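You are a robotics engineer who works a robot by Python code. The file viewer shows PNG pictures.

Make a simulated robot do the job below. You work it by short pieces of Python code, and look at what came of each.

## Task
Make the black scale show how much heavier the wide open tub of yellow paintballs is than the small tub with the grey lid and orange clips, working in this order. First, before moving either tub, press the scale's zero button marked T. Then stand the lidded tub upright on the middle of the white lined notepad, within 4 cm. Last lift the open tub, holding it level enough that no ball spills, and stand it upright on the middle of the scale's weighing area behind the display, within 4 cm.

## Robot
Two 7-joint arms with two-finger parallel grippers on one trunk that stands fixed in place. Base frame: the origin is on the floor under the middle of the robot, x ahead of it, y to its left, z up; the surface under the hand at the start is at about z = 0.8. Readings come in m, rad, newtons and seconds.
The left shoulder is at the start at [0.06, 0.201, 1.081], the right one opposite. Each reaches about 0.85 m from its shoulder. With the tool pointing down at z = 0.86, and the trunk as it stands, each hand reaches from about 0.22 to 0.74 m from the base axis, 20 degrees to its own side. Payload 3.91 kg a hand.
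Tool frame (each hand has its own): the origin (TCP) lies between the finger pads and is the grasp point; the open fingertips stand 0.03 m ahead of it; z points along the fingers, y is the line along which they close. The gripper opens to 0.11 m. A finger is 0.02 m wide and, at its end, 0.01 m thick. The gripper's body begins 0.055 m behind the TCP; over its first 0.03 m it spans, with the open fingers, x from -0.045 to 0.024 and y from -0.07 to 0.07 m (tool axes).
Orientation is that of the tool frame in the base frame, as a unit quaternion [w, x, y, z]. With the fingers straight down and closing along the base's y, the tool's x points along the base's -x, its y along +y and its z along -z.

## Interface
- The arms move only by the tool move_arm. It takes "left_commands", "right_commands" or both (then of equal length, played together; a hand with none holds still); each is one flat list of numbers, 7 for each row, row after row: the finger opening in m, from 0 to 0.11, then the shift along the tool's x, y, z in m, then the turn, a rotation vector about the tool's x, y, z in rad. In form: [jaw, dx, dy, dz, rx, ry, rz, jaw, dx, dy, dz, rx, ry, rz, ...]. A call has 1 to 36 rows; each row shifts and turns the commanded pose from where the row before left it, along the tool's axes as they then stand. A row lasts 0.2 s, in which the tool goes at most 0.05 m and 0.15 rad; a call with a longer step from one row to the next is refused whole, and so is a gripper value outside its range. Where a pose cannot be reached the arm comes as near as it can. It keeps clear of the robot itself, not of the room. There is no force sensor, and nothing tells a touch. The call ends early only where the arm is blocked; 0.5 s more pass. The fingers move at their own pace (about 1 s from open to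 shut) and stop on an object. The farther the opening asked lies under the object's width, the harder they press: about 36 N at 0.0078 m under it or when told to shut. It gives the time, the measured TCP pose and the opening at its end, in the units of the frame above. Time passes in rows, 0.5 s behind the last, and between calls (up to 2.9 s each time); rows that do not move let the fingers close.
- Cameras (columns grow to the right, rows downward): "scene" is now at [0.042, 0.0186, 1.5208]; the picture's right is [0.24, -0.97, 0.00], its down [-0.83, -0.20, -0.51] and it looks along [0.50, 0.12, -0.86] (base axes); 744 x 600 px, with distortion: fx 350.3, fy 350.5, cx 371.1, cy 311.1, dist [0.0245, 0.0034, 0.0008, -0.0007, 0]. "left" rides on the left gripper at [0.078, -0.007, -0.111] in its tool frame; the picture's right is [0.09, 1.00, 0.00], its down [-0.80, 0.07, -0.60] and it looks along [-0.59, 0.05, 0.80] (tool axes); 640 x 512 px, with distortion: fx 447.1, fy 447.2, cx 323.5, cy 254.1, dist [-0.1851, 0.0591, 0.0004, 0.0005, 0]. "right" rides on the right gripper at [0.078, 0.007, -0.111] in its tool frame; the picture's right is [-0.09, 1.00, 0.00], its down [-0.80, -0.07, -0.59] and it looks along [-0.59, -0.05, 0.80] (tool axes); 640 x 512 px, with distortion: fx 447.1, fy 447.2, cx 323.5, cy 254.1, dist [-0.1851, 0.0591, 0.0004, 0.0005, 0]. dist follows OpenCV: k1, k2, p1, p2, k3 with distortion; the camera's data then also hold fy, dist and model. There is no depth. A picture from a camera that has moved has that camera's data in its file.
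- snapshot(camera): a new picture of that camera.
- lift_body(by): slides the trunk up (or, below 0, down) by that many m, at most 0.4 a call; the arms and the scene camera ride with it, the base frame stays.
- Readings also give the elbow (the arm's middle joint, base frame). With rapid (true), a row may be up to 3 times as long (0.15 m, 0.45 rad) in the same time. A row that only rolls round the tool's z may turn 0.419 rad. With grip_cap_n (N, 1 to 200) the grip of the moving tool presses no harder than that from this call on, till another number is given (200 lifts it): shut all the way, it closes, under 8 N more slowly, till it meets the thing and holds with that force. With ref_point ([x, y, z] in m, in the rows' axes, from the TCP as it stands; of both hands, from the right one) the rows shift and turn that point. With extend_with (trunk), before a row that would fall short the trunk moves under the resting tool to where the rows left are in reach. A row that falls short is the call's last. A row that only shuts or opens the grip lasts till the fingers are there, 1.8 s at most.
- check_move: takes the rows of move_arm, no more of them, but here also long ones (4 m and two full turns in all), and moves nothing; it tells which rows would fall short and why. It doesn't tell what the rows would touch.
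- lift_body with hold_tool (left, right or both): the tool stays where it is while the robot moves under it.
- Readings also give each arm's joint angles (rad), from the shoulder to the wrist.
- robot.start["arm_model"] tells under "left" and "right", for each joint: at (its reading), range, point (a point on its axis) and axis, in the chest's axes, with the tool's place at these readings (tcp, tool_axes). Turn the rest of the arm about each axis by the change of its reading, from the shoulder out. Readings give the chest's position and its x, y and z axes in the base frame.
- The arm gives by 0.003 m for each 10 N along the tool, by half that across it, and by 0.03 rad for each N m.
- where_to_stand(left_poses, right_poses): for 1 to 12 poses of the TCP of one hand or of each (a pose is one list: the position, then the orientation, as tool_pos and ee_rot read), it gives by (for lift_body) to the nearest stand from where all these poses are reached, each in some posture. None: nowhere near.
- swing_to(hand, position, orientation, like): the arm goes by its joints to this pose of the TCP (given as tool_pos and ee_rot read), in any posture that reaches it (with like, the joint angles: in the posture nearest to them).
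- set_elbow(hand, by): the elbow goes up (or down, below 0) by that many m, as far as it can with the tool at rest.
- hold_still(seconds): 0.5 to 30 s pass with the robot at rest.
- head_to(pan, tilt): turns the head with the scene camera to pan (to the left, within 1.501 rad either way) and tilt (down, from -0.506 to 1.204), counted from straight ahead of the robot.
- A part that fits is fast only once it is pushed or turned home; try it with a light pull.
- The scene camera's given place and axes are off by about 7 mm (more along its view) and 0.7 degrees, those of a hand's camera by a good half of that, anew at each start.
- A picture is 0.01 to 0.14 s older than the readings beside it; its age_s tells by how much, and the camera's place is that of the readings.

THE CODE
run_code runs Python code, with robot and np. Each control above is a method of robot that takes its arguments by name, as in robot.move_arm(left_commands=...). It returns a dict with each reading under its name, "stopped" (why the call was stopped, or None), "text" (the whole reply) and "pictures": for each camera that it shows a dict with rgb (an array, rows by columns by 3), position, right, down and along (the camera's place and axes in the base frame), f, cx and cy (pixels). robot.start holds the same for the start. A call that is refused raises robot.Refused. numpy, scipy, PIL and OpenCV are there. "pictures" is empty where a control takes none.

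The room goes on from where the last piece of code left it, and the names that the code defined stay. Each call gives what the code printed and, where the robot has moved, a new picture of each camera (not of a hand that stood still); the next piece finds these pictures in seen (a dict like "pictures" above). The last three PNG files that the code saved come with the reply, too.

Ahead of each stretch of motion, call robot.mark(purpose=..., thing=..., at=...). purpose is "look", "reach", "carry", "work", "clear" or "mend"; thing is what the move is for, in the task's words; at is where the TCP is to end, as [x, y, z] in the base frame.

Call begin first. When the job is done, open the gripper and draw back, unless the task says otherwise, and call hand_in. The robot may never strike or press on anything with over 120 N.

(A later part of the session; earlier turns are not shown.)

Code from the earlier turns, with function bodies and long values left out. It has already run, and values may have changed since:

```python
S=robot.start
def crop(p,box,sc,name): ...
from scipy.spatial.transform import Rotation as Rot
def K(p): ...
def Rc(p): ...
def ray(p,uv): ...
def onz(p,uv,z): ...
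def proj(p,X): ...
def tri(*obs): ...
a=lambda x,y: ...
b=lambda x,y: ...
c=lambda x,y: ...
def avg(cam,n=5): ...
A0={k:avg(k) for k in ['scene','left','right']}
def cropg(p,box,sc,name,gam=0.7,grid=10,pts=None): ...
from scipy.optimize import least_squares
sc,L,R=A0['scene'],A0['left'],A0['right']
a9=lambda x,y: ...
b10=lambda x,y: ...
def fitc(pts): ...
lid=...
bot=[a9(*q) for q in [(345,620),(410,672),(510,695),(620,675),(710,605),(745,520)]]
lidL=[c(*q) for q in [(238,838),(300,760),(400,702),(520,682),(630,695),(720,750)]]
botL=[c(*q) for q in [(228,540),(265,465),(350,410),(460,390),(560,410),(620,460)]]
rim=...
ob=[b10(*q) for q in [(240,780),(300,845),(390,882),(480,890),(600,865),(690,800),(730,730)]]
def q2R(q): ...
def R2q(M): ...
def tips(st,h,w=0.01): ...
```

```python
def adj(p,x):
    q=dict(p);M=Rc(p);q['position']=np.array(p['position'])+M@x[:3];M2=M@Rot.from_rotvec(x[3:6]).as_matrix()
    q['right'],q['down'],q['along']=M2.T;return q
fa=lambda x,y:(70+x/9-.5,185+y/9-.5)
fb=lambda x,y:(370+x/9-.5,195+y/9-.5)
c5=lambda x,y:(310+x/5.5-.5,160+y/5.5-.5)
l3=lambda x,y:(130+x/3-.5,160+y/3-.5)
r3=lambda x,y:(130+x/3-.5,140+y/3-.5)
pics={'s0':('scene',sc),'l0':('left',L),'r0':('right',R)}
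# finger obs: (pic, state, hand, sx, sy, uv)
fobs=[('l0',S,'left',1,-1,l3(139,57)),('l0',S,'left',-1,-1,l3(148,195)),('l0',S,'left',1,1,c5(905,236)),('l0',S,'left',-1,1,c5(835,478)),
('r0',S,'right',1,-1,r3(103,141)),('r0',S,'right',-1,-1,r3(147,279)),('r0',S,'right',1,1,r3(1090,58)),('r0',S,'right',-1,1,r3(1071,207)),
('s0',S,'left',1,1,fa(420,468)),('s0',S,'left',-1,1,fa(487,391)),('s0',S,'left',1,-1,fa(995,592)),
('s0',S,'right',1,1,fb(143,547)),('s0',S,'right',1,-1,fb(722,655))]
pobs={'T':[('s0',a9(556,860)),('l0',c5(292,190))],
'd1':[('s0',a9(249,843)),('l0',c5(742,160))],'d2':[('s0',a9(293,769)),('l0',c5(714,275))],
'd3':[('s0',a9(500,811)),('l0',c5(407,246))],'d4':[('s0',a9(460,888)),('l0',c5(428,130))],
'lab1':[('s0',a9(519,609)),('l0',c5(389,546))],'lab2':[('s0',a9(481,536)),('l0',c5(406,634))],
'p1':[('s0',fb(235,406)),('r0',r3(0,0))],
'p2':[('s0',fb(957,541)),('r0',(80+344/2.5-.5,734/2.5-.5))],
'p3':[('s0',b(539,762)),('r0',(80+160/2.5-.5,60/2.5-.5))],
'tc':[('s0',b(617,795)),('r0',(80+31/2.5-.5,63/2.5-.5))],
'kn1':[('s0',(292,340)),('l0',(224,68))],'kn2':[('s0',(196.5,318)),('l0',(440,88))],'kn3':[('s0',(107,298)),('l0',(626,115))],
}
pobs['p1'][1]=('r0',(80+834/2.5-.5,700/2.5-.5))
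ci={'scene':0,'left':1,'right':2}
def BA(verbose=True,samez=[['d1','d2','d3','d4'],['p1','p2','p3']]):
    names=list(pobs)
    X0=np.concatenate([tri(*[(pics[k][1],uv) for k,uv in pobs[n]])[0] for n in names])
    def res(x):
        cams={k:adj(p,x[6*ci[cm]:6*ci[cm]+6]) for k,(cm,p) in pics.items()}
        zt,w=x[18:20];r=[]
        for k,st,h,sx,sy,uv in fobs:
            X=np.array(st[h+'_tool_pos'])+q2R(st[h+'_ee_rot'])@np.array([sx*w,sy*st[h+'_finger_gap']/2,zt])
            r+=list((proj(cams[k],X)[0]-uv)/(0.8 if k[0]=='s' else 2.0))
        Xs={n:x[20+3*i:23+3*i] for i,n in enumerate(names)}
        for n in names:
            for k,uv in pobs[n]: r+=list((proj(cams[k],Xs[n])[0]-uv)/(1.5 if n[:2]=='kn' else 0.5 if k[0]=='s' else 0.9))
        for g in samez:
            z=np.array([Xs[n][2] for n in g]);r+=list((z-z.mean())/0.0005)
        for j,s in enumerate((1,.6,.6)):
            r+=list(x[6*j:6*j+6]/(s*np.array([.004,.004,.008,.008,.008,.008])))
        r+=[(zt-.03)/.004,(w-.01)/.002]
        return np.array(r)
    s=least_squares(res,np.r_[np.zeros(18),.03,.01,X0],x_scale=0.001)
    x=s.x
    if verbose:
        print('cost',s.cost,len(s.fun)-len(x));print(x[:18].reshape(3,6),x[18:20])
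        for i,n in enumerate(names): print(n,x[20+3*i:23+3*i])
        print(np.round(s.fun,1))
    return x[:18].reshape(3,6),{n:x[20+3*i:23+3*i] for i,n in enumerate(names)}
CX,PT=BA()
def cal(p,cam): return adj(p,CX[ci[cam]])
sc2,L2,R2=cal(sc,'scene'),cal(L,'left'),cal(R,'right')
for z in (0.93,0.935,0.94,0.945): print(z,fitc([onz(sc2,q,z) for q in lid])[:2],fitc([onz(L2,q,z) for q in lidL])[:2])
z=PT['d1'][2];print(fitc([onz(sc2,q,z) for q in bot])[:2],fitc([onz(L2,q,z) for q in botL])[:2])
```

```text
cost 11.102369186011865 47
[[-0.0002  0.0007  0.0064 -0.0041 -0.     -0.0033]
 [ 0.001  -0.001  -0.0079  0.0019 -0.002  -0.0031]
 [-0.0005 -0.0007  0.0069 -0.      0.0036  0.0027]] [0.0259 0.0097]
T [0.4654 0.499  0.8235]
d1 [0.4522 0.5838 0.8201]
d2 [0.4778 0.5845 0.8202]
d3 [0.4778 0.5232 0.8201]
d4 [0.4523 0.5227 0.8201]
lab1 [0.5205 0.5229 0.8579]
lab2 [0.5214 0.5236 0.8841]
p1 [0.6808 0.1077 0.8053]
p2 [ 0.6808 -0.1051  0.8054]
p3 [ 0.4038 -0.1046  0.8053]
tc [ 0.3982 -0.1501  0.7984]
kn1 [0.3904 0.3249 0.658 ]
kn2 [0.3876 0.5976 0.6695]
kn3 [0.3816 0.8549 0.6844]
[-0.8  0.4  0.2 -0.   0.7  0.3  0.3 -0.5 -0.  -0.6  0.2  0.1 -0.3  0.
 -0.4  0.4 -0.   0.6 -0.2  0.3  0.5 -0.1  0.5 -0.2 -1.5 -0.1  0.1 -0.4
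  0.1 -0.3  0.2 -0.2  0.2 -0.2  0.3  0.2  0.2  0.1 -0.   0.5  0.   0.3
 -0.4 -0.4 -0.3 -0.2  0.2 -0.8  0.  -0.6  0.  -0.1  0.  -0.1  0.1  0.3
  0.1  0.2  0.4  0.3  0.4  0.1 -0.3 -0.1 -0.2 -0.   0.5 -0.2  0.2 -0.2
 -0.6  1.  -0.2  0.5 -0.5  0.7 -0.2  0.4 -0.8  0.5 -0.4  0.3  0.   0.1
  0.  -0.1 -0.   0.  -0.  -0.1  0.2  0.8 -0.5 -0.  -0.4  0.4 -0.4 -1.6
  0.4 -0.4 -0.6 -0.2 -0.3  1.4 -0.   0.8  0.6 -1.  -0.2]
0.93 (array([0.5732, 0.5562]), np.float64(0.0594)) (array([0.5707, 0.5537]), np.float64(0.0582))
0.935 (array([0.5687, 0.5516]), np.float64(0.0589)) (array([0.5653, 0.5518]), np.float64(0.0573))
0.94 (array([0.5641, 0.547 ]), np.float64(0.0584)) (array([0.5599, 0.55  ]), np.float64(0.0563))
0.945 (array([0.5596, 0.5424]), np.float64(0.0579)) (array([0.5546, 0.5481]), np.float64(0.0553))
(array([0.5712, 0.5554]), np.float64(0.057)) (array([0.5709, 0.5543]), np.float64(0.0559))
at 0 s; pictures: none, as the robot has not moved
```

```python
from scipy.spatial.transform import Slerp
from scipy.interpolate import PchipInterpolator
R0=np.diag([-1.,1,-1])
def ori(pitch=0,yaw=0,roll=0):
    # pitch>0: fingers point ahead; roll>0: fingers point to the left
    return (Rot.from_euler('z',yaw,degrees=True)*Rot.from_euler('x',roll,degrees=True)*Rot.from_euler('y',-pitch,degrees=True)).as_matrix()@R0
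CMD={h:[np.array(S[h+'_tool_pos']),q2R(S[h+'_ee_rot']),0.11] for h in ('left','right')}
def rows_from(h,poses):
    p,M,_=CMD[h];out=[]
    for q,N,j in poses:
        out+=[float(np.clip(j,0,0.11))]+list(map(float,M.T@(q-p)))+list(map(float,Rot.from_matrix(M.T@N).as_rotvec()));p,M=q,N
    return out
def path(h,wps,n=None,vmax=0.04,wmax=0.11):
    # smooth path through waypoints (pos,R,jaw), eased at both ends
    W=[tuple(CMD[h])]+[(np.array(p,float),M,j) for p,M,j in wps]
    P=np.array([w[0] for w in W]);RV=np.array([Rot.from_matrix(w[1]@W[0][1].T).as_rotvec() for w in W]);J=np.array([w[2] for w in W])
    d=np.maximum(np.linalg.norm(np.diff(P,axis=0),axis=1)/vmax,np.linalg.norm(np.diff(RV,axis=0),axis=1)/wmax)+1e-6
    t=np.r_[0,np.cumsum(d)];f=PchipInterpolator(t,np.c_[P,RV,J])
    if n is None: n=int(np.ceil(t[-1]*1.15))+2
    k=np.arange(n)+.5;ramp=min(3.,n/2);v=np.sin(np.pi/2*np.minimum(1,np.minimum(k,n-k)/ramp))
    s=np.cumsum(v)/v.sum()*t[-1];Y=f(s)
    return [(y[:3],Rot.from_rotvec(y[3:6]).as_matrix()@W[0][1],y[6]) for y in Y]
LOG=[]
def go(left=None,right=None,**kw):
    a_={}
    if left: a_['left_commands']=rows_from('left',left)
    if right: a_['right_commands']=rows_from('right',right)
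    r=robot.move_arm(**a_,**kw)
    for h,ps in (('left',left),('right',right)):
        if ps:
            CMD[h]=list(ps[-1]);e=np.array(r[h+'_tool_pos'])-CMD[h][0]
            print(h,'pos',r[h+'_tool_pos'],'err',e,'roterr',Rot.from_matrix(q2R(r[h+'_ee_rot'])@CMD[h][1].T).as_rotvec(),'gap',r[h+'_finger_gap'],'joints',r[h+'_joint angles'])
    print('stopped',r['stopped'],'clock',r['clock'],'chest',r['chest position']);LOG.append(r);return r
Mp=ori(20)
tipl=np.array([0.0097,0,0.027])
pressP=PT['T']-Mp@tipl
print(pressP)
seq=[(pressP+[-0.01,0,0.05],Mp,0),(pressP,Mp,0),(np.array([0.46,0.54,0.92]),ori(),.11),(np.array([0.543,0.555,0.905]),ori(),.11),(np.array([0.54,0.55,1.07]),ori(),.11),(np.array([0.5,0.28,1.07]),ori(),.11),(np.array([0.5,0.0,1.0]),ori(),.11),(np.array([0.5,0.0,0.89]),ori(),.11),(np.array([0.5,0.0,1.0]),ori(),.11),(np.array([0.572,0.2,0.98]),ori(roll=6),.03),(np.array([0.572,0.2,0.9]),ori(roll=6),.03),(np.array([0.572,0.35,0.97]),ori(roll=6),.03),(np.array([0.572,0.478,0.92]),ori(roll=6),.03)]
print(robot.check_move(left_commands=rows_from('left',seq))['text'])
print(robot.check_move(right_commands=rows_from('right',[(np.array([0.38,-0.27,1.08]),ori(),.11)]))['text'])
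```

```text
[0.4652 0.499  0.8522]
left hand would fall short: row 7, 8, 9, 10 (row 7: the arm would meet the other arm; short by 0.113 m and 0.0 rad; another posture of the arm reaches the last pose; with extend_with the robot looks for a place from which the rows are in reach)
every row is in reach
at 0 s; pictures: scene
```

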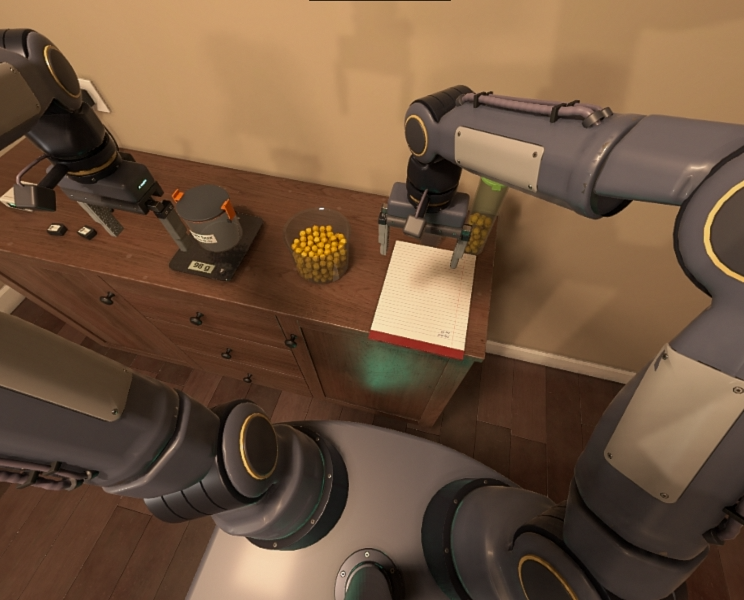

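```python
robot.mark(purpose='reach',thing="the scale's zero button marked T",at=[0.428,0.493,0.955])
pl=path('left',[((0.428,0.493,0.955),Mp,0.0)],n=11)
pr=path('right',[((0.38,-0.27,1.08),ori(),0.11)],n=11)
r=go(pl,pr)
S1=r
A1={k:avg(k) for k in ['scene','left']}
cropg(A1['left'],(200,60,560,340),3.2,'a.png',pts=[((0,255,0),proj(cal(A1['left'],'left'),np.array([PT[k] for k in ['T','d1','d2','d3','d4','lab1','lab2']])))])
```

```text
left pos [0.4274, 0.4926, 0.9553] err [-0.0006 -0.0004  0.0003] roterr [ 0.0039 -0.0006  0.0007] gap 0.0 joints [0.623, 0.349, -0.096, 1.74, 0.014, 0.562, -0.78]
right pos [0.3797, -0.2696, 1.0819] err [-0.0003  0.0004  0.0019] roterr [-0.002  0.002  0.   ] gap 0.1097 joints [-0.147, 0.089, -0.14, 1.873, -0.363, 1.208, 0.143]
stopped None clock 3.4 chest [0.0017, 0.0008, 1.0808]
at 3 s; pictures: scene, right, left, a.png
```

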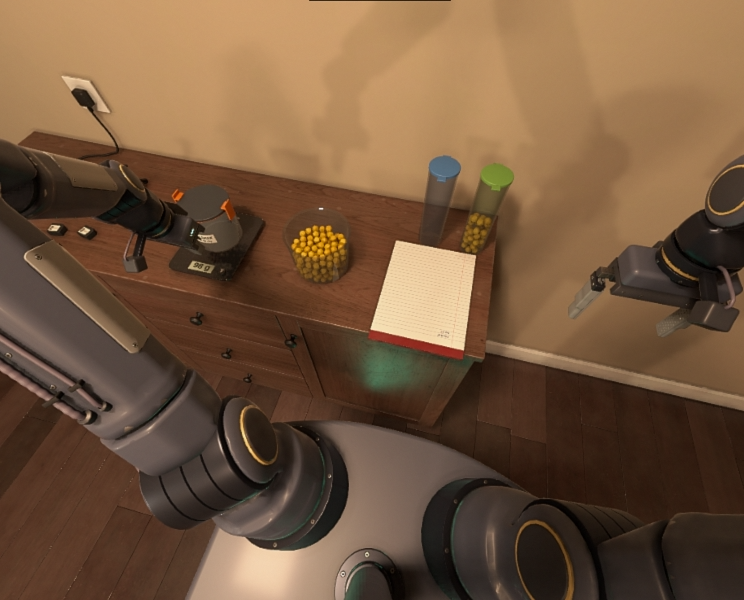

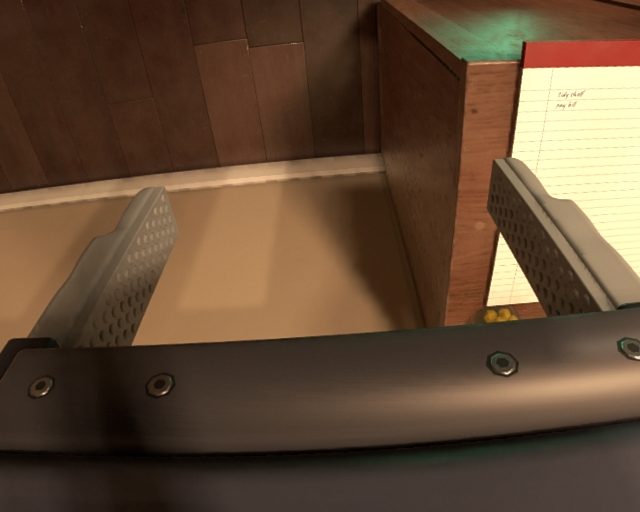

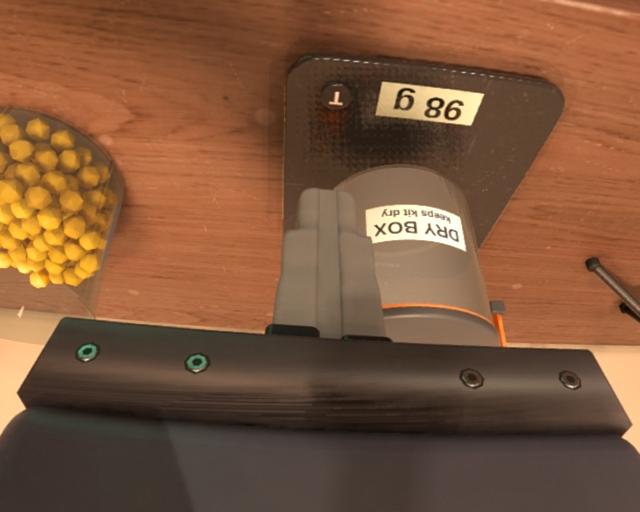

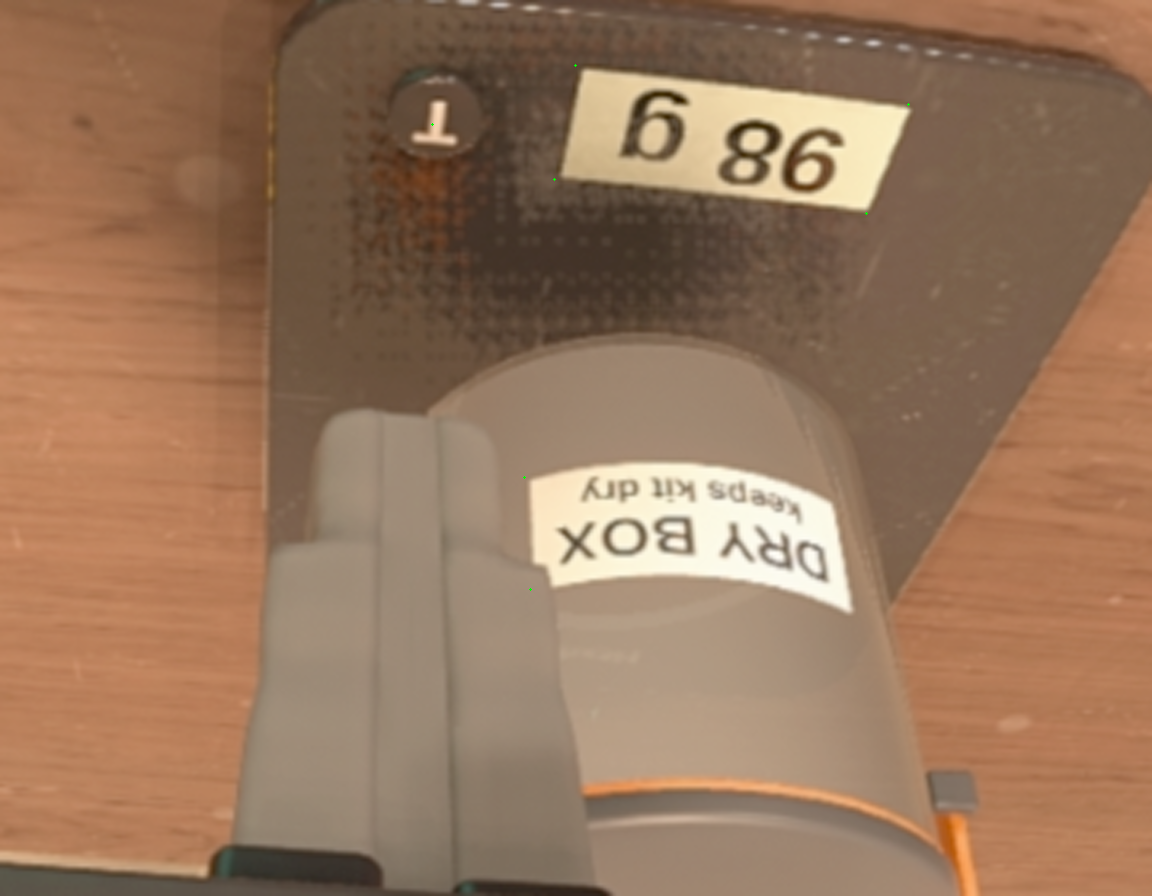

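```python
A1['right']=avg('right')
e=lambda x,y:(200+x/3.2-.5,60+y/3.2-.5)
pics['l1']=('left',A1['left']);pics['r1']=('right',A1['right'])
for n,q in {'T':(436,122),'d1':(912,106),'d2':(866,212),'d3':(560,177),'d4':(582,68),'lab1':(529,480)}.items(): pobs[n].append(('l1',e(*q)))
pobs['lab3']=[('l0',c5(731,653)),('l1',e(853,613))]
pobs['h2']=[('l0',c5(888,851)),('l1',e(973,773))]
pobs['g1']=[('l0',c5(427,590)),('l1',e(561,543))]
pobs['g1']=[('l0',c5(447,588)),('l1',e(579,543))]
pobs['spot']=[('l0',c5(988,997)),('l1',e(1014,724))]
pobs['spot2']=[('l0',c5(42,272)),('l1',e(207,180))]
cropg(A1['right'],(440,20,640,330),3.5,'a.png',pts=[((0,255,0),proj(cal(A1['right'],'right'),np.array([PT[k] for k in ['p2','p3','tc']])))])
cropg(A1['left'],(0,90,160,350),4,'b.png')
cropg(A1['left'],(320,150,530,350),5.5,'c.png')
```

```text
at 3 s; pictures: a.png, b.png, c.png
```

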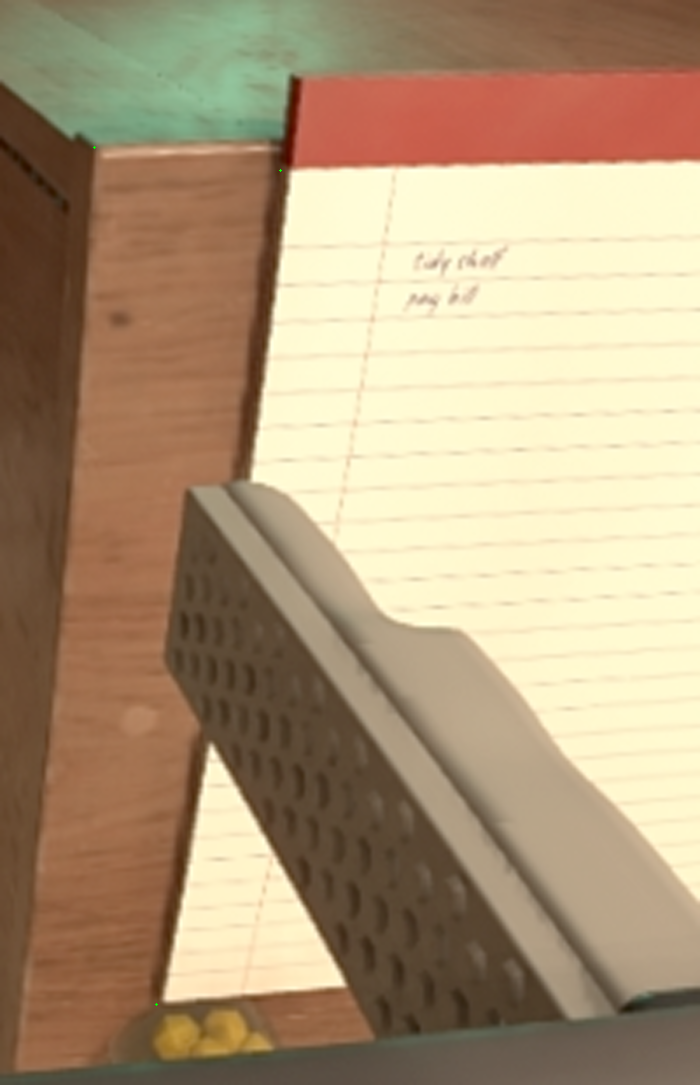

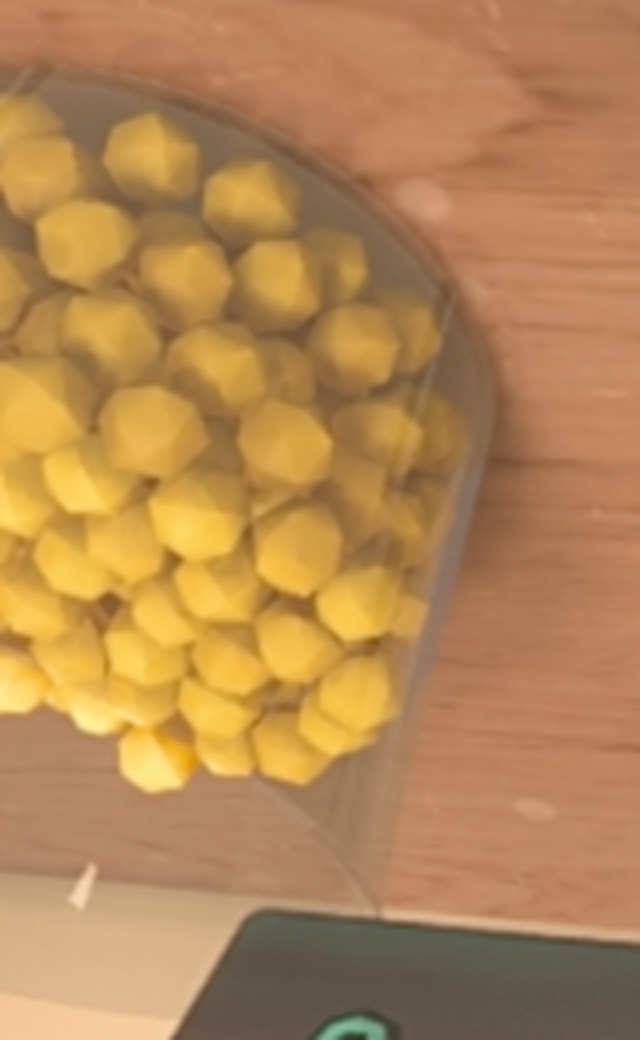

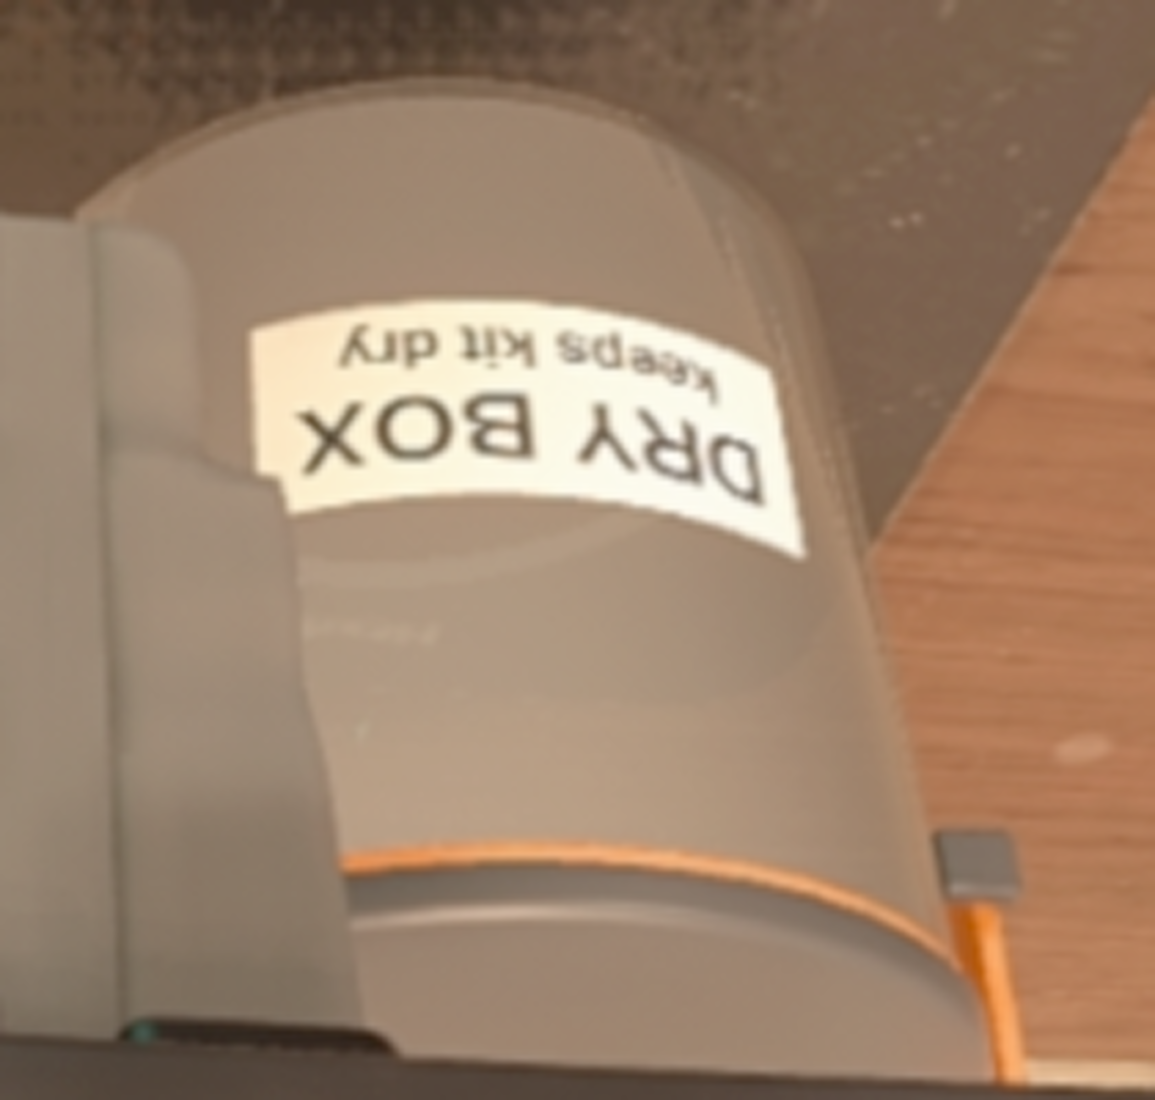

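```python
g=lambda x,y:(440+x/3.5-.5,20+y/3.5-.5)
pobs['p2'].append(('r1',g(163,1002)));pobs['p3'].append(('r1',g(289,169)));pobs['tc'].append(('r1',g(94,148)))
pobs['knot']=[('r0',(80+92/2.5-.5,195/2.5-.5)),('r1',g(121,318))]
pobs['marg']=[('r0',(80+245/2.5-.5,48/2.5-.5)),('r1',g(396,168))]
fobs.append(('l1',S1,'left',1,1,e(411,414)))
def BA(verbose=True,samez=[['d1','d2','d3','d4'],['p1','p2','p3','marg'],['spot','spot2','knot']]):
    names=list(pobs);pk=list(pics);o=20+6*len(pk)
    X0=np.concatenate([tri(*[(pics[k][1],uv) for k,uv in pobs[n]])[0] for n in names])
    def camsof(x): return {k:adj(adj(pics[k][1],x[6*ci[pics[k][0]]:6*ci[pics[k][0]]+6]),x[20+6*i:26+6*i]) for i,k in enumerate(pk)}
    def res(x):
        cams=camsof(x);zt,w=x[18:20];r=[]
        for k,st,h,sx,sy,uv in fobs:
            X=np.array(st[h+'_tool_pos'])+q2R(st[h+'_ee_rot'])@np.array([sx*w,sy*st[h+'_finger_gap']/2,zt])
            cm=cams[k] if k[0]=='s' else adj(pics[k][1],x[6*ci[h]:6*ci[h]+6])
            r+=list((proj(cm,X)[0]-uv)/(0.8 if k[0]=='s' else 1.5))
        Xs={n:x[o+3*i:o+3+3*i] for i,n in enumerate(names)}
        for n in names:
            for k,uv in pobs[n]: r+=list((proj(cams[k],Xs[n])[0]-uv)/(1.5 if n[:2]=='kn' else 0.5 if k[0]=='s' else 0.6))
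        for gg in samez:
            z=np.array([Xs[n][2] for n in gg]);r+=list((z-z.mean())/0.0005)
        for j,s in enumerate((1,.6,.6)):
            r+=list(x[6*j:6*j+6]/(s*np.array([.004,.004,.008,.008,.008,.008])))
        r+=list(x[20:o]/np.tile([.0004]*3+[.0015]*3,len(pk)))
        r+=[(zt-.03)/.004,(w-.01)/.002]
        return np.array(r)
    s=least_squares(res,np.r_[np.zeros(18),.03,.01,np.zeros(o-20),X0],x_scale=0.001)
    x=s.x;sd=np.sqrt(np.diag(np.linalg.inv(s.jac.T@s.jac)))
    if verbose:
        print('cost',s.cost,len(s.fun)-len(x));print(x[:18].reshape(3,6),x[18:20],sd[18:20])
        for i,n in enumerate(names): print(n,x[o+3*i:o+3+3*i],sd[o+3*i:o+3+3*i])
    return x[:18].reshape(3,6),{n:x[o+3*i:o+3+3*i] for i,n in enumerate(names)},camsof(x)
CX,PT,CM=BA()
h5=lambda x,y:(320+x/5.5-.5,150+y/5.5-.5)
sil={'l0':[c5(218,660),c5(221,760),c5(227,920),c5(722,545),c5(770,665),c5(820,790)],'l1':[h5(822,330),h5(870,555),h5(915,770),h5(945,930)],'s0':[a9(225,425),a9(255,480),a9(730,470)]}
bo={'l0':[c5(*q) for q in [(240,560),(300,485),(400,435),(500,420),(600,442),(670,485)]],'l1':[h5(*q) for q in [(80,208),(190,135),(320,90),(450,75),(600,98),(720,160),(790,235)]],'s0':bot}
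gas={'l0':[c5(*q) for q in [(270,895),(350,825),(470,775),(590,758),(700,770),(790,808)]],'l1':[h5(*q) for q in [(350,864),(450,853),(560,851),(700,862),(830,892),(930,940)]]}
zs=PT['d1'][2]-0.0003
def rs(x):
    cx,cy,rb,rt,zg=x;r=[]
    for k in sil:
        for uv in sil[k]:
            o,d=ray(CM[k],uv);t=((cx-o[0])*d[0]+(cy-o[1])*d[1])/(d[0]**2+d[1]**2);X=o+t*d
            r.append(np.hypot(X[0]-cx,X[1]-cy)-(rb+(rt-rb)*(X[2]-zs)/(zg-zs)))
    for k in bo:
        for uv in bo[k]: X=onz(CM[k],uv,zs);r.append((np.hypot(X[0]-cx,X[1]-cy)-rb)*.6)
    for k in gas:
        for uv in gas[k]: X=onz(CM[k],uv,zg);r.append((np.hypot(X[0]-cx,X[1]-cy)-rt)*.6)
    return np.array(r)
s=least_squares(rs,[.57,.555,.055,.057,.925]);print(s.x,np.round(s.fun*1000,1))
```

```text
cost 18.994820083061658 78
[[ 0.0006  0.0003  0.0071 -0.0043 -0.0014 -0.0037]
 [ 0.0002 -0.0011 -0.0081  0.0021  0.0011 -0.0038]
 [-0.0005 -0.0008  0.0071  0.0001  0.0037  0.0034]] [0.0261 0.0096] [0.0016 0.0002]
T [0.4653 0.4994 0.8226] [0.0017 0.0008 0.0026]
d1 [0.4523 0.5846 0.8195] [0.0015 0.0014 0.0024]
d2 [0.4777 0.5847 0.8195] [0.0017 0.0014 0.0024]
d3 [0.4775 0.524  0.8194] [0.0017 0.0009 0.0024]
d4 [0.4527 0.5237 0.8194] [0.0015 0.0009 0.0024]
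lab1 [0.5206 0.5237 0.8581] [0.0019 0.0009 0.0022]
lab2 [0.5216 0.5244 0.8834] [0.0025 0.0014 0.0032]
p1 [0.6787 0.1077 0.8072] [0.002  0.0012 0.0022]
p2 [ 0.6785 -0.1038  0.8073] [0.0019 0.0012 0.0022]
p3 [ 0.4034 -0.1033  0.8072] [0.001  0.001  0.0022]
tc [ 0.3985 -0.15    0.7978] [0.001  0.001  0.0022]
kn1 [0.3905 0.3255 0.6573] [0.0031 0.0022 0.0086]
kn2 [0.3872 0.5986 0.6687] [0.004  0.0049 0.0127]
kn3 [0.3809 0.8568 0.6833] [0.0065 0.0183 0.0222]
lab3 [0.519  0.5849 0.8854] [0.0023 0.0013 0.0023]
h2 [0.553  0.6218 0.8995] [0.0023 0.0015 0.0022]
g1 [0.5159 0.5319 0.8763] [0.0023 0.0009 0.0025]
spot [0.6943 0.7195 0.8008] [0.0032 0.0023 0.0026]
spot2 [0.5005 0.4552 0.8007] [0.0017 0.0009 0.0025]
knot [ 0.4424 -0.141   0.8008] [0.0014 0.0014 0.0025]
marg [ 0.4039 -0.0754  0.8073] [0.001  0.001  0.0022]
[0.5707 0.5551 0.0555 0.0589 0.9267] [ 0.3  0.  -0.6  0.1  0.2  0.4  0.7 -0.1 -0.5 -1.  -0.9  0.8 -0.1 -0.1
  0.3 -0.  -0.1 -0.8 -1.  -0.4 -0.7 -0.5 -0.1 -0.2 -0.4  0.   1.8 -0.2
 -0.   0.8 -0.1  0.2  0.4  0.7  0.7  0.8  0.8  0.8 -0.6 -0.4 -0.4 -0.3
 -0.1  0.2]
at 3 s; pictures: none, as the robot has not moved
```

```python
for q in [(189,810),(236,811),(840,850),(888,851)]: print('hinge',onz(CM['l0'],c5(*q),0.8995))
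print('hook -y',tri((CM['s0'],a9(549,298)),(CM['l0'],c5(277,988))))
print('hook +y',tri((CM['s0'],a9(170,228)),(CM['l0'],c5(852,1017))))
for q in [(549,298),(583,240),(618,213),(583,275),(170,228),(216,160),(108,183),(158,125)]: print(q,[onz(CM['s0'],a9(*q),z) for z in (0.937,0.947)])
print('hinge scene',onz(CM['s0'],a9(640,430),0.8995))
for z in (0.93,0.935): print(z,fitc([onz(CM['s0'],q,z) for q in lid])[:2],fitc([onz(CM['l0'],q,z) for q in lidL])[:2],fitc([onz(CM['l1'],h5(*q),z) for q in [(360,925),(450,915),(560,911),(700,920),(830,955),(940,1020)]])[:2])
print('button',[onz(CM['l1'],e(*q),0.8226) for q in [(388,118),(484,122),(436,158),(438,80)]])
```

```text
hinge [0.5535 0.488  0.8995]
hinge [0.5529 0.4966 0.8995]
hinge [0.5534 0.6122 0.8995]
hinge [0.553  0.6217 0.8995]
hook -y (array([0.5606, 0.5031, 0.9355]), [0.0002, 0.0002])
hook +y (array([0.5588, 0.6068, 0.9367]), [0.0005, 0.0005])
(549, 298) [array([0.5589, 0.5016, 0.937 ]), array([0.5501, 0.4932, 0.947 ])]
(583, 240) [array([0.5803, 0.5025, 0.937 ]), array([0.5711, 0.4942, 0.947 ])]
(618, 213) [array([0.5917, 0.4982, 0.937 ]), array([0.5823, 0.4899, 0.947 ])]
(583, 275) [array([0.5687, 0.4969, 0.937 ]), array([0.5596, 0.4887, 0.947 ])]
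(170, 228) [array([0.5578, 0.606 , 0.937 ]), array([0.5489, 0.5958, 0.947 ])]
(216, 160) [array([0.5836, 0.6072, 0.937 ]), array([0.5743, 0.5971, 0.947 ])]
(108, 183) [array([0.5688, 0.6296, 0.937 ]), array([0.5597, 0.619 , 0.947 ])]
(158, 125) [array([0.5918, 0.6283, 0.937 ]), array([0.5824, 0.6177, 0.947 ])]
hinge scene [0.5535 0.4882 0.8995]
0.93 (array([0.5728, 0.5564]), np.float64(0.0594)) (array([0.5703, 0.5543]), np.float64(0.0582)) (array([0.5737, 0.5578]), np.float64(0.0549))
0.935 (array([0.5682, 0.5518]), np.float64(0.0589)) (array([0.5649, 0.5524]), np.float64(0.0573)) (array([0.5612, 0.5544]), np.float64(0.0523))
button [array([0.4651, 0.4907, 0.8226]), array([0.4642, 0.5079, 0.8226]), array([0.4732, 0.5002, 0.8226]), array([0.4561, 0.4988, 0.8226])]
at 3 s; pictures: none, as the robot has not moved
```

```python
Tb=np.array([0.4648,0.4994,0.8226])
pressP=Tb-Mp@np.array([0.009,0,0.0262]);print(pressP)
robot.mark(purpose='work',thing="the scale's zero button marked T",at=list(map(float,pressP+[0,0,-0.004])))
pl=path('left',[(pressP+[-0.004,-0.0005,0.04],Mp,0),(pressP+[0,0,0.012],Mp,0)],n=6)
pl=pl[:-1]+[(pressP+[0,0,dz],Mp,0) for dz in (0.009,0.003,-0.001,-0.004,-0.004,-0.004,0.003,0.016,0.028)]
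for p_,_,_ in pl: print(p_)
r=go(pl)
cropg(r['pictures']['left'],(200,0,640,340),2.5,'a.png')
```

```text
[0.4643 0.4994 0.8503]
[0.4324 0.4938 0.9494]
[0.443  0.4959 0.9336]
[0.4541 0.4979 0.9109]
[0.4609 0.499  0.8874]
[0.4637 0.4994 0.8691]
[0.4643 0.4994 0.8593]
[0.4643 0.4994 0.8533]
[0.4643 0.4994 0.8493]
[0.4643 0.4994 0.8463]
[0.4643 0.4994 0.8463]
[0.4643 0.4994 0.8463]
[0.4643 0.4994 0.8533]
[0.4643 0.4994 0.8663]
[0.4643 0.4994 0.8783]
left pos [0.4624, 0.497, 0.8793] err [-0.0019 -0.0024  0.001 ] roterr [ 0.0039 -0.0006  0.0007] gap 0.0 joints [0.653, 0.581, -0.072, 1.641, 0.03, 0.428, -0.792]
stopped None clock 6.5 chest [0.002, 0.0008, 1.0808]
Traceback (most recent call last):
  File "code13", line 9, in <module>
    cropg(r['pictures']['left'],(200,0,640,340),2.5,'a.png')
          ~~~~~~~~~~~~~^^^^^^^^
KeyError: 'left'
at 7 s; pictures: scene, left
```

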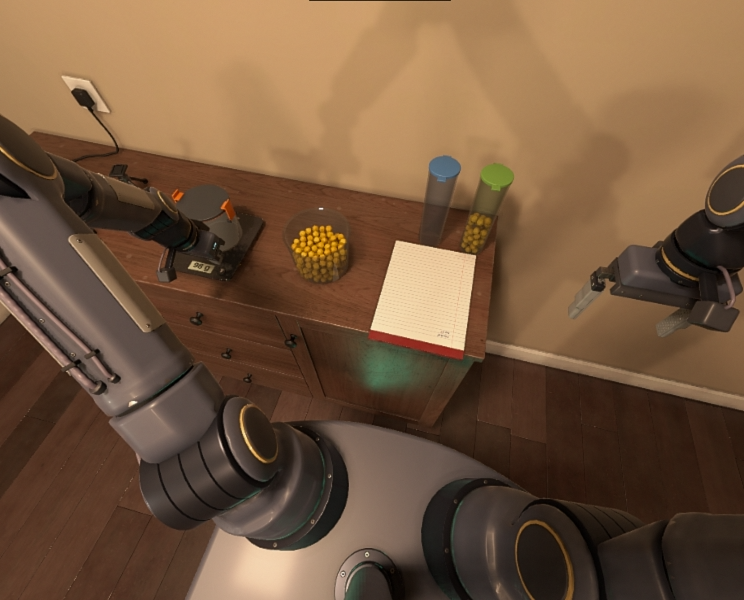

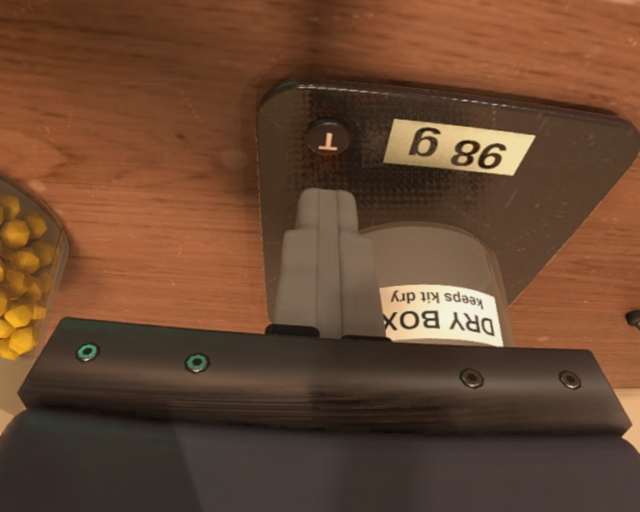

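```python
print(r['text'])
rr=robot.snapshot(camera='left');print(rr['text'])
A2={k:avg(k) for k in ['scene','left']}
S2=r
print(A2['left']['position'],A2['left']['along'])
cropg(A2['left'],(280,90,550,350),4,'a.png',pts=[((0,255,0),proj(cal(A2['left'],'left'),np.array([PT[k] for k in ['T','d1','d2','d3','d4','lab1','lab2','g1']])))])
cropg(A2['scene'],(150,200,270,290),9,'b.png',pts=[((0,255,0),proj(cal(A2['scene'],'scene'),np.array([PT[k] for k in ['T','d1','d2','d3','d4']])))])
```

```text
clock: 6.5
left_tool_pos: [0.4624, 0.497, 0.8793]
left_ee_rot: [0.174, 0.0, 0.985, 0.002]
left_finger_gap: 0.0
left_joint angles: [0.653, 0.581, -0.072, 1.641, 0.03, 0.428, -0.792]
left_elbow: [0.207, 0.4046, 1.3075]
right_tool_pos: [0.3798, -0.2695, 1.0819]
right_ee_rot: [-0.001, 0.0, 1.0, -0.001]
right_finger_gap: 0.1097
right_joint angles: [-0.147, 0.089, -0.14, 1.873, -0.363, 1.208, 0.143]
right_elbow: [0.0902, -0.3098, 1.398]
left joints allow a turn about the tool's z of: [2.967, -4.538]
trunk travel left (down, up): [-0.525, 0.065]
chest position: [0.002, 0.0008, 1.0808]
chest axes: [[1.0, 0.0, -0.0015], [0.0, 1.0, -0.0005], [0.0015, 0.0005, 1.0]]
head pan, tilt: [0.239, 1.033]
taken
[0.3515 0.4907 0.9559] [ 0.8316  0.0543 -0.5527]
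at 7 s; pictures: a.png, b.png
```

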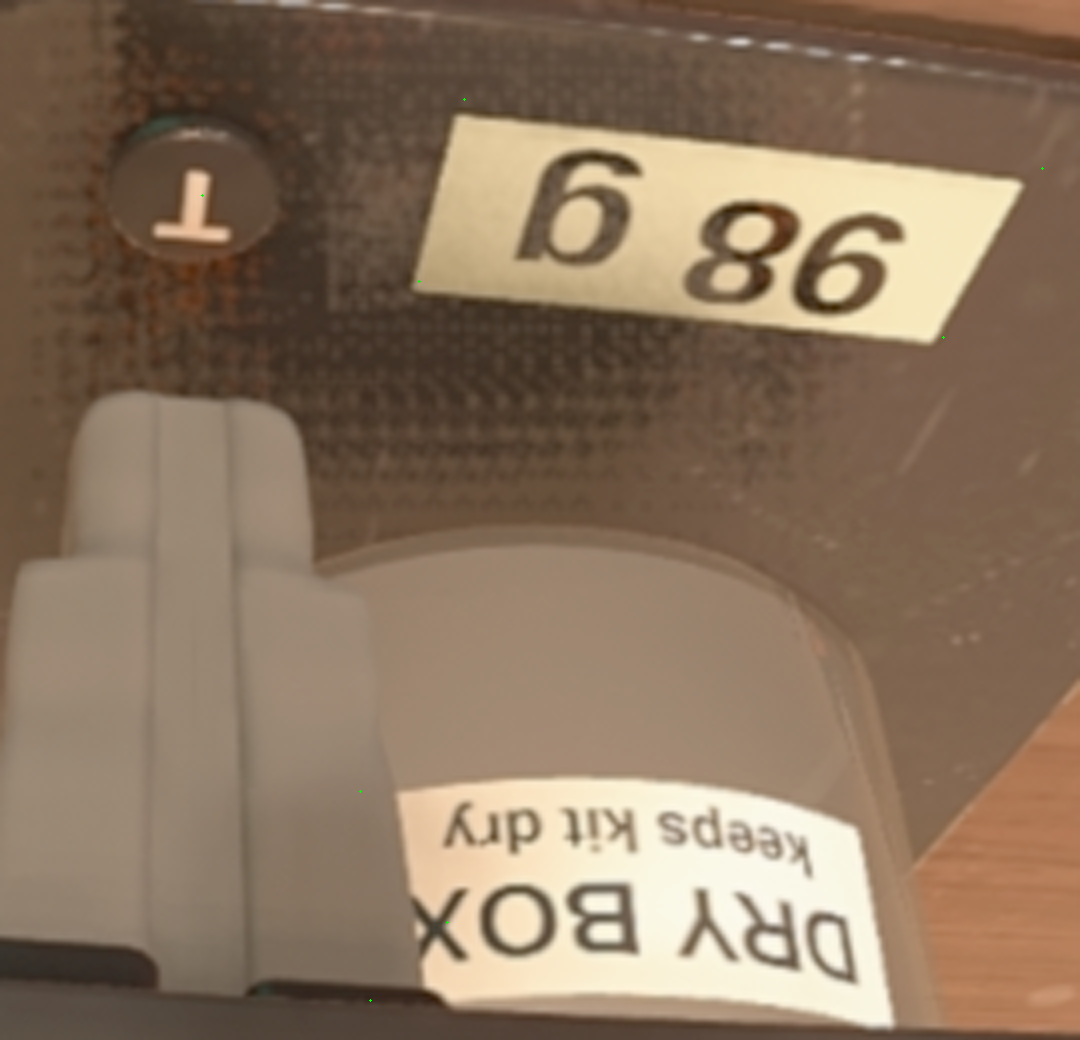

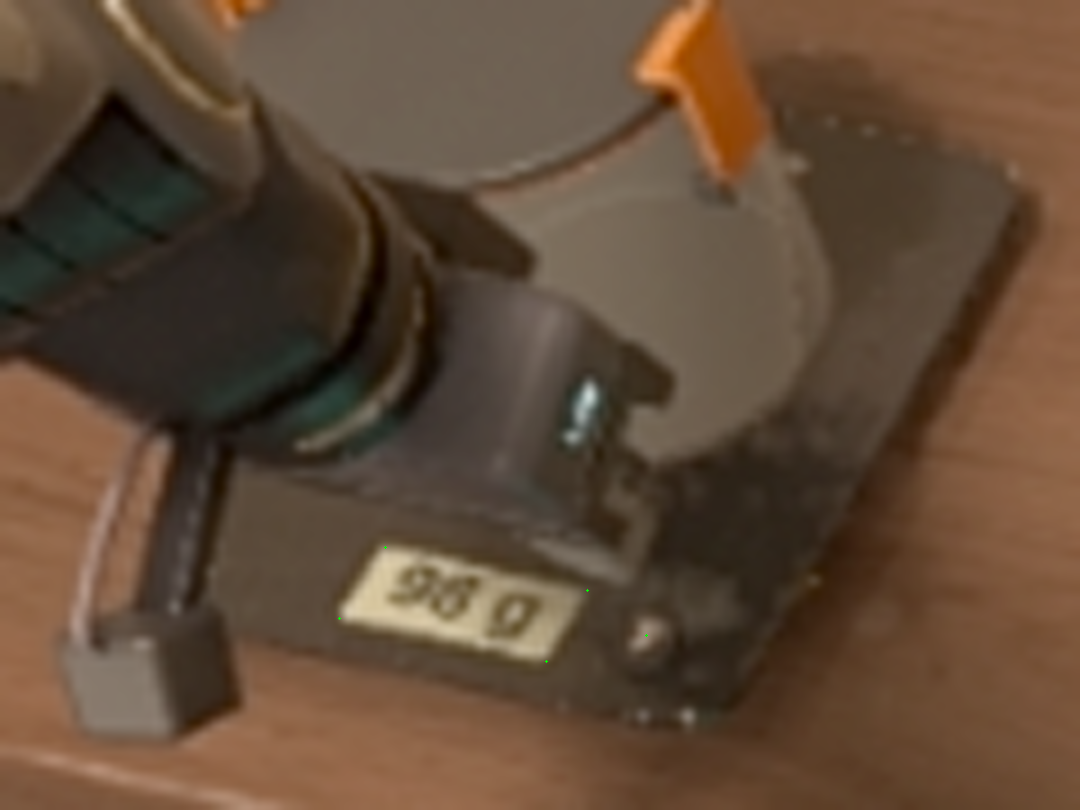

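```python
k4=lambda x,y:(280+x/4-.5,90+y/4-.5)
pics['l2']=('left',A2['left'])
for n,q in {'T':(194,205),'d1':(1025,183),'d2':(934,345),'d3':(412,289),'d4':(455,114),'spot':(1052,996)}.items(): pobs[n].append(('l2',k4(*q)))
pobs['lab4']=[('l1',h5(773,371)),('l2',k4(857,828))]
pobs['lab3'].append(('l2',k4(895,1030)))
pobs['lab3'].pop()
CX,PT,CM=BA()
for k in ['l0','l1','l2','s0']: print(k, CM[k]['position']-cal(pics[k][1],pics[k][0])['position'])
p2=np.array(S2['left_tool_pos']);M2=q2R(S2['left_ee_rot'])
print('tip edge',p2+M2@np.array([.0096,0,.026]), 'btn',PT['T'])
```

```text
cost 24.074061406030278 91
[[-0.0005  0.0008  0.0066 -0.003   0.0002 -0.0031]
 [ 0.0005 -0.0012 -0.0089 -0.0008 -0.0004 -0.0044]
 [-0.0004 -0.0005  0.0065 -0.0007  0.0031  0.0035]] [0.0254 0.0097] [0.0016 0.0002]
T [0.4663 0.4991 0.8228] [0.0015 0.0005 0.0021]
d1 [0.4537 0.5844 0.8198] [0.0012 0.001  0.0019]
d2 [0.4787 0.5847 0.8197] [0.0014 0.001  0.0019]
d3 [0.4785 0.5239 0.8197] [0.0014 0.0006 0.0019]
d4 [0.4539 0.5236 0.8198] [0.0012 0.0006 0.0019]
lab1 [0.5214 0.5235 0.8589] [0.0018 0.0007 0.0021]
lab2 [0.5225 0.5242 0.884 ] [0.0024 0.0012 0.0031]
p1 [0.6792 0.1074 0.8081] [0.002  0.0011 0.0021]
p2 [ 0.6788 -0.1042  0.8081] [0.0019 0.0012 0.0021]
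p3 [ 0.4036 -0.1034  0.808 ] [0.001  0.0009 0.0021]
tc [ 0.3987 -0.1501  0.7986] [0.001  0.001  0.0022]
kn1 [0.3915 0.325  0.6586] [0.003  0.0021 0.0085]
kn2 [0.3883 0.5981 0.6695] [0.0039 0.0048 0.0125]
kn3 [0.3821 0.8561 0.684 ] [0.0065 0.0179 0.0218]
lab3 [0.5198 0.5847 0.8863] [0.0022 0.0012 0.0023]
h2 [0.5536 0.6216 0.9006] [0.0022 0.0014 0.0021]
g1 [0.5167 0.5317 0.8772] [0.0023 0.0008 0.0024]
spot [0.6959 0.7195 0.8018] [0.0027 0.0019 0.0022]
spot2 [0.5013 0.4547 0.8017] [0.0015 0.0007 0.0022]
knot [ 0.4425 -0.1412  0.8017] [0.0014 0.0014 0.0022]
marg [ 0.4042 -0.0756  0.8081] [0.001  0.0009 0.0021]
lab4 [0.522  0.5858 0.8583] [0.0024 0.0013 0.0021]
l0 [-0.0001  0.     -0.0001]
l1 [ 0.0004 -0.0002  0.    ]
l2 [-0.0004  0.0002 -0.0001]
s0 [ 0.  0. -0.]
tip edge [0.4623 0.4971 0.8516] btn [0.4663 0.4991 0.8228]
at 7 s; pictures: none, as the robot has not moved
```

```python
r=robot.hold_still(seconds=1.5);print(r['clock'],r['left_tool_pos'])
p=robot.snapshot(camera='left')['pictures']['left'];cropg(p,(280,90,550,250),2,'a.png')
```

```text
8.0 [0.4623, 0.4971, 0.8788]
at 8 s; pictures: scene, a.png
```

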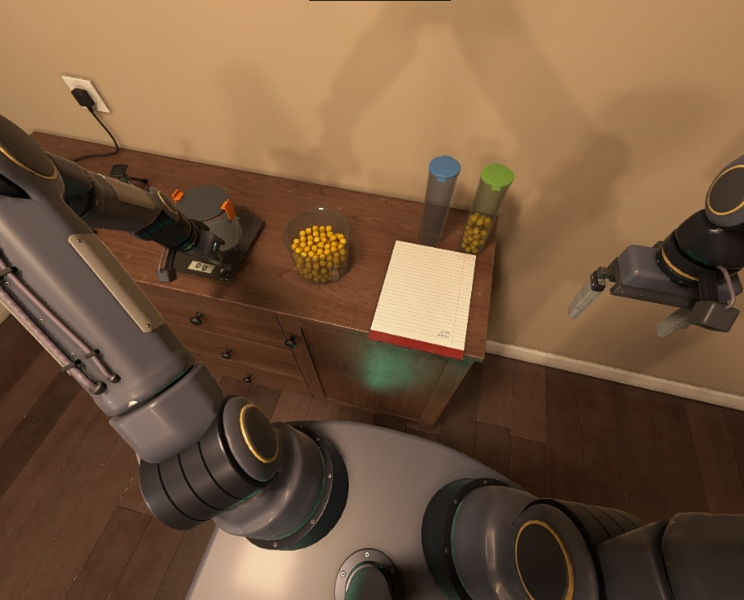

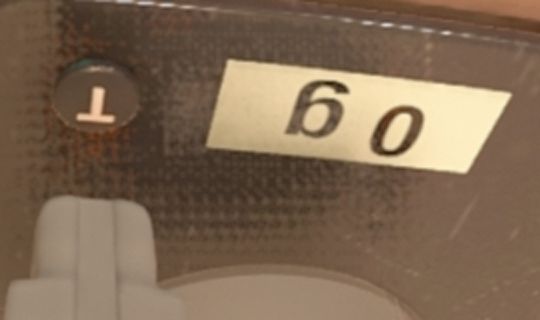

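```python
def rebase(r,h='left'): CMD[h][0]=np.array(r[h+'_tool_pos']);CMD[h][1]=q2R(r[h+'_ee_rot'])
rebase(r)
Mg=ori(4)
robot.mark(purpose='reach',thing='the small tub with the grey lid and orange clips',at=[0.508,0.555,0.907])
pl=path('left',[((0.464,0.508,0.902),ori(14),0.06),((0.482,0.544,0.909),ori(7),0.11),((0.508,0.555,0.907),Mg,0.11)],n=9)
for p_,_,j in pl: print(p_,j)
r=go(pl);S3=r
A3={k:avg(k) for k in ['scene','left']}
```

```text
[0.4623 0.4974 0.8822] 0.007333729621757589
[0.4626 0.4997 0.8907] 0.026525281707708744
[0.4635 0.5051 0.8996] 0.05032159557039525
[0.4656 0.5136 0.9042] 0.07300740272545256
[0.4716 0.5285 0.9074] 0.09632628403017127
[0.4803 0.5423 0.909 ] 0.10960624523778381
[0.4917 0.5499 0.9087] 0.11
[0.5034 0.5539 0.9076] 0.11
[0.508 0.555 0.907] 0.11
left pos [0.5076, 0.5568, 0.9059] err [-0.0004  0.0018 -0.0011] roterr [-0.0059  0.0038 -0.0022] gap 0.1095 joints [0.536, 0.798, -0.213, 1.065, -0.086, 1.021, -0.644]
stopped None clock 10.1 chest [0.0006, 0.0013, 1.0813]
at 10 s; pictures: scene, left
```

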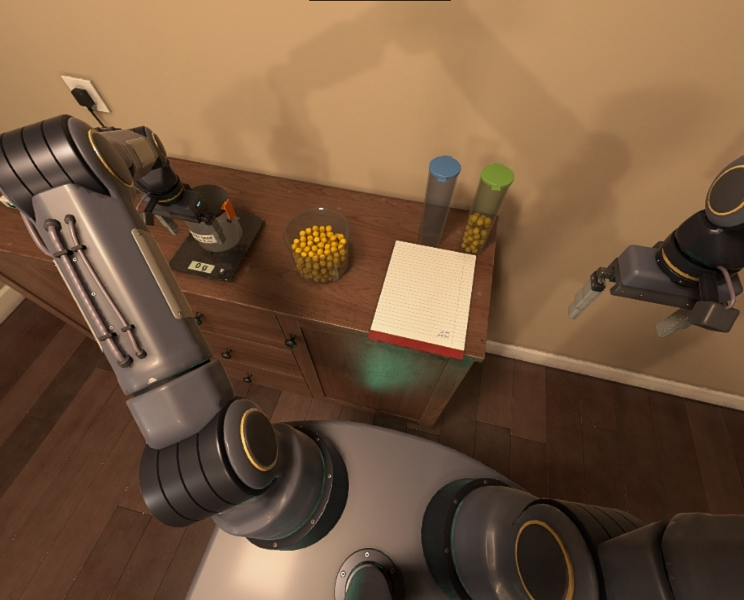

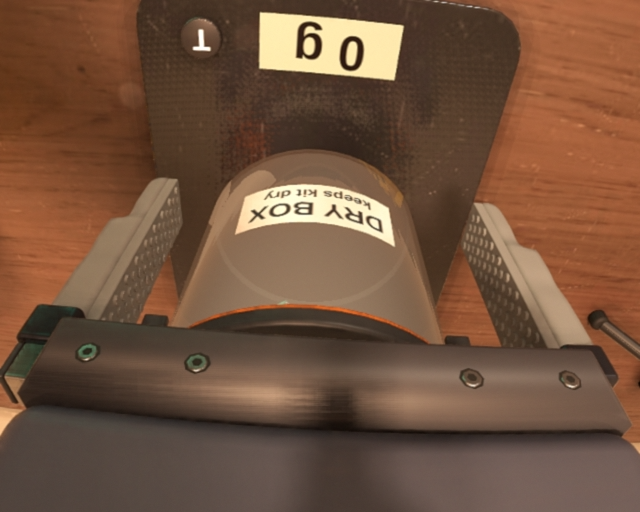

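```python
cropg(A3['left'],(130,130,500,360),3.2,'a.png')
cropg(A3['left'],(170,0,420,100),4,'b.png')
```

```text
at 10 s; pictures: a.png, b.png
```

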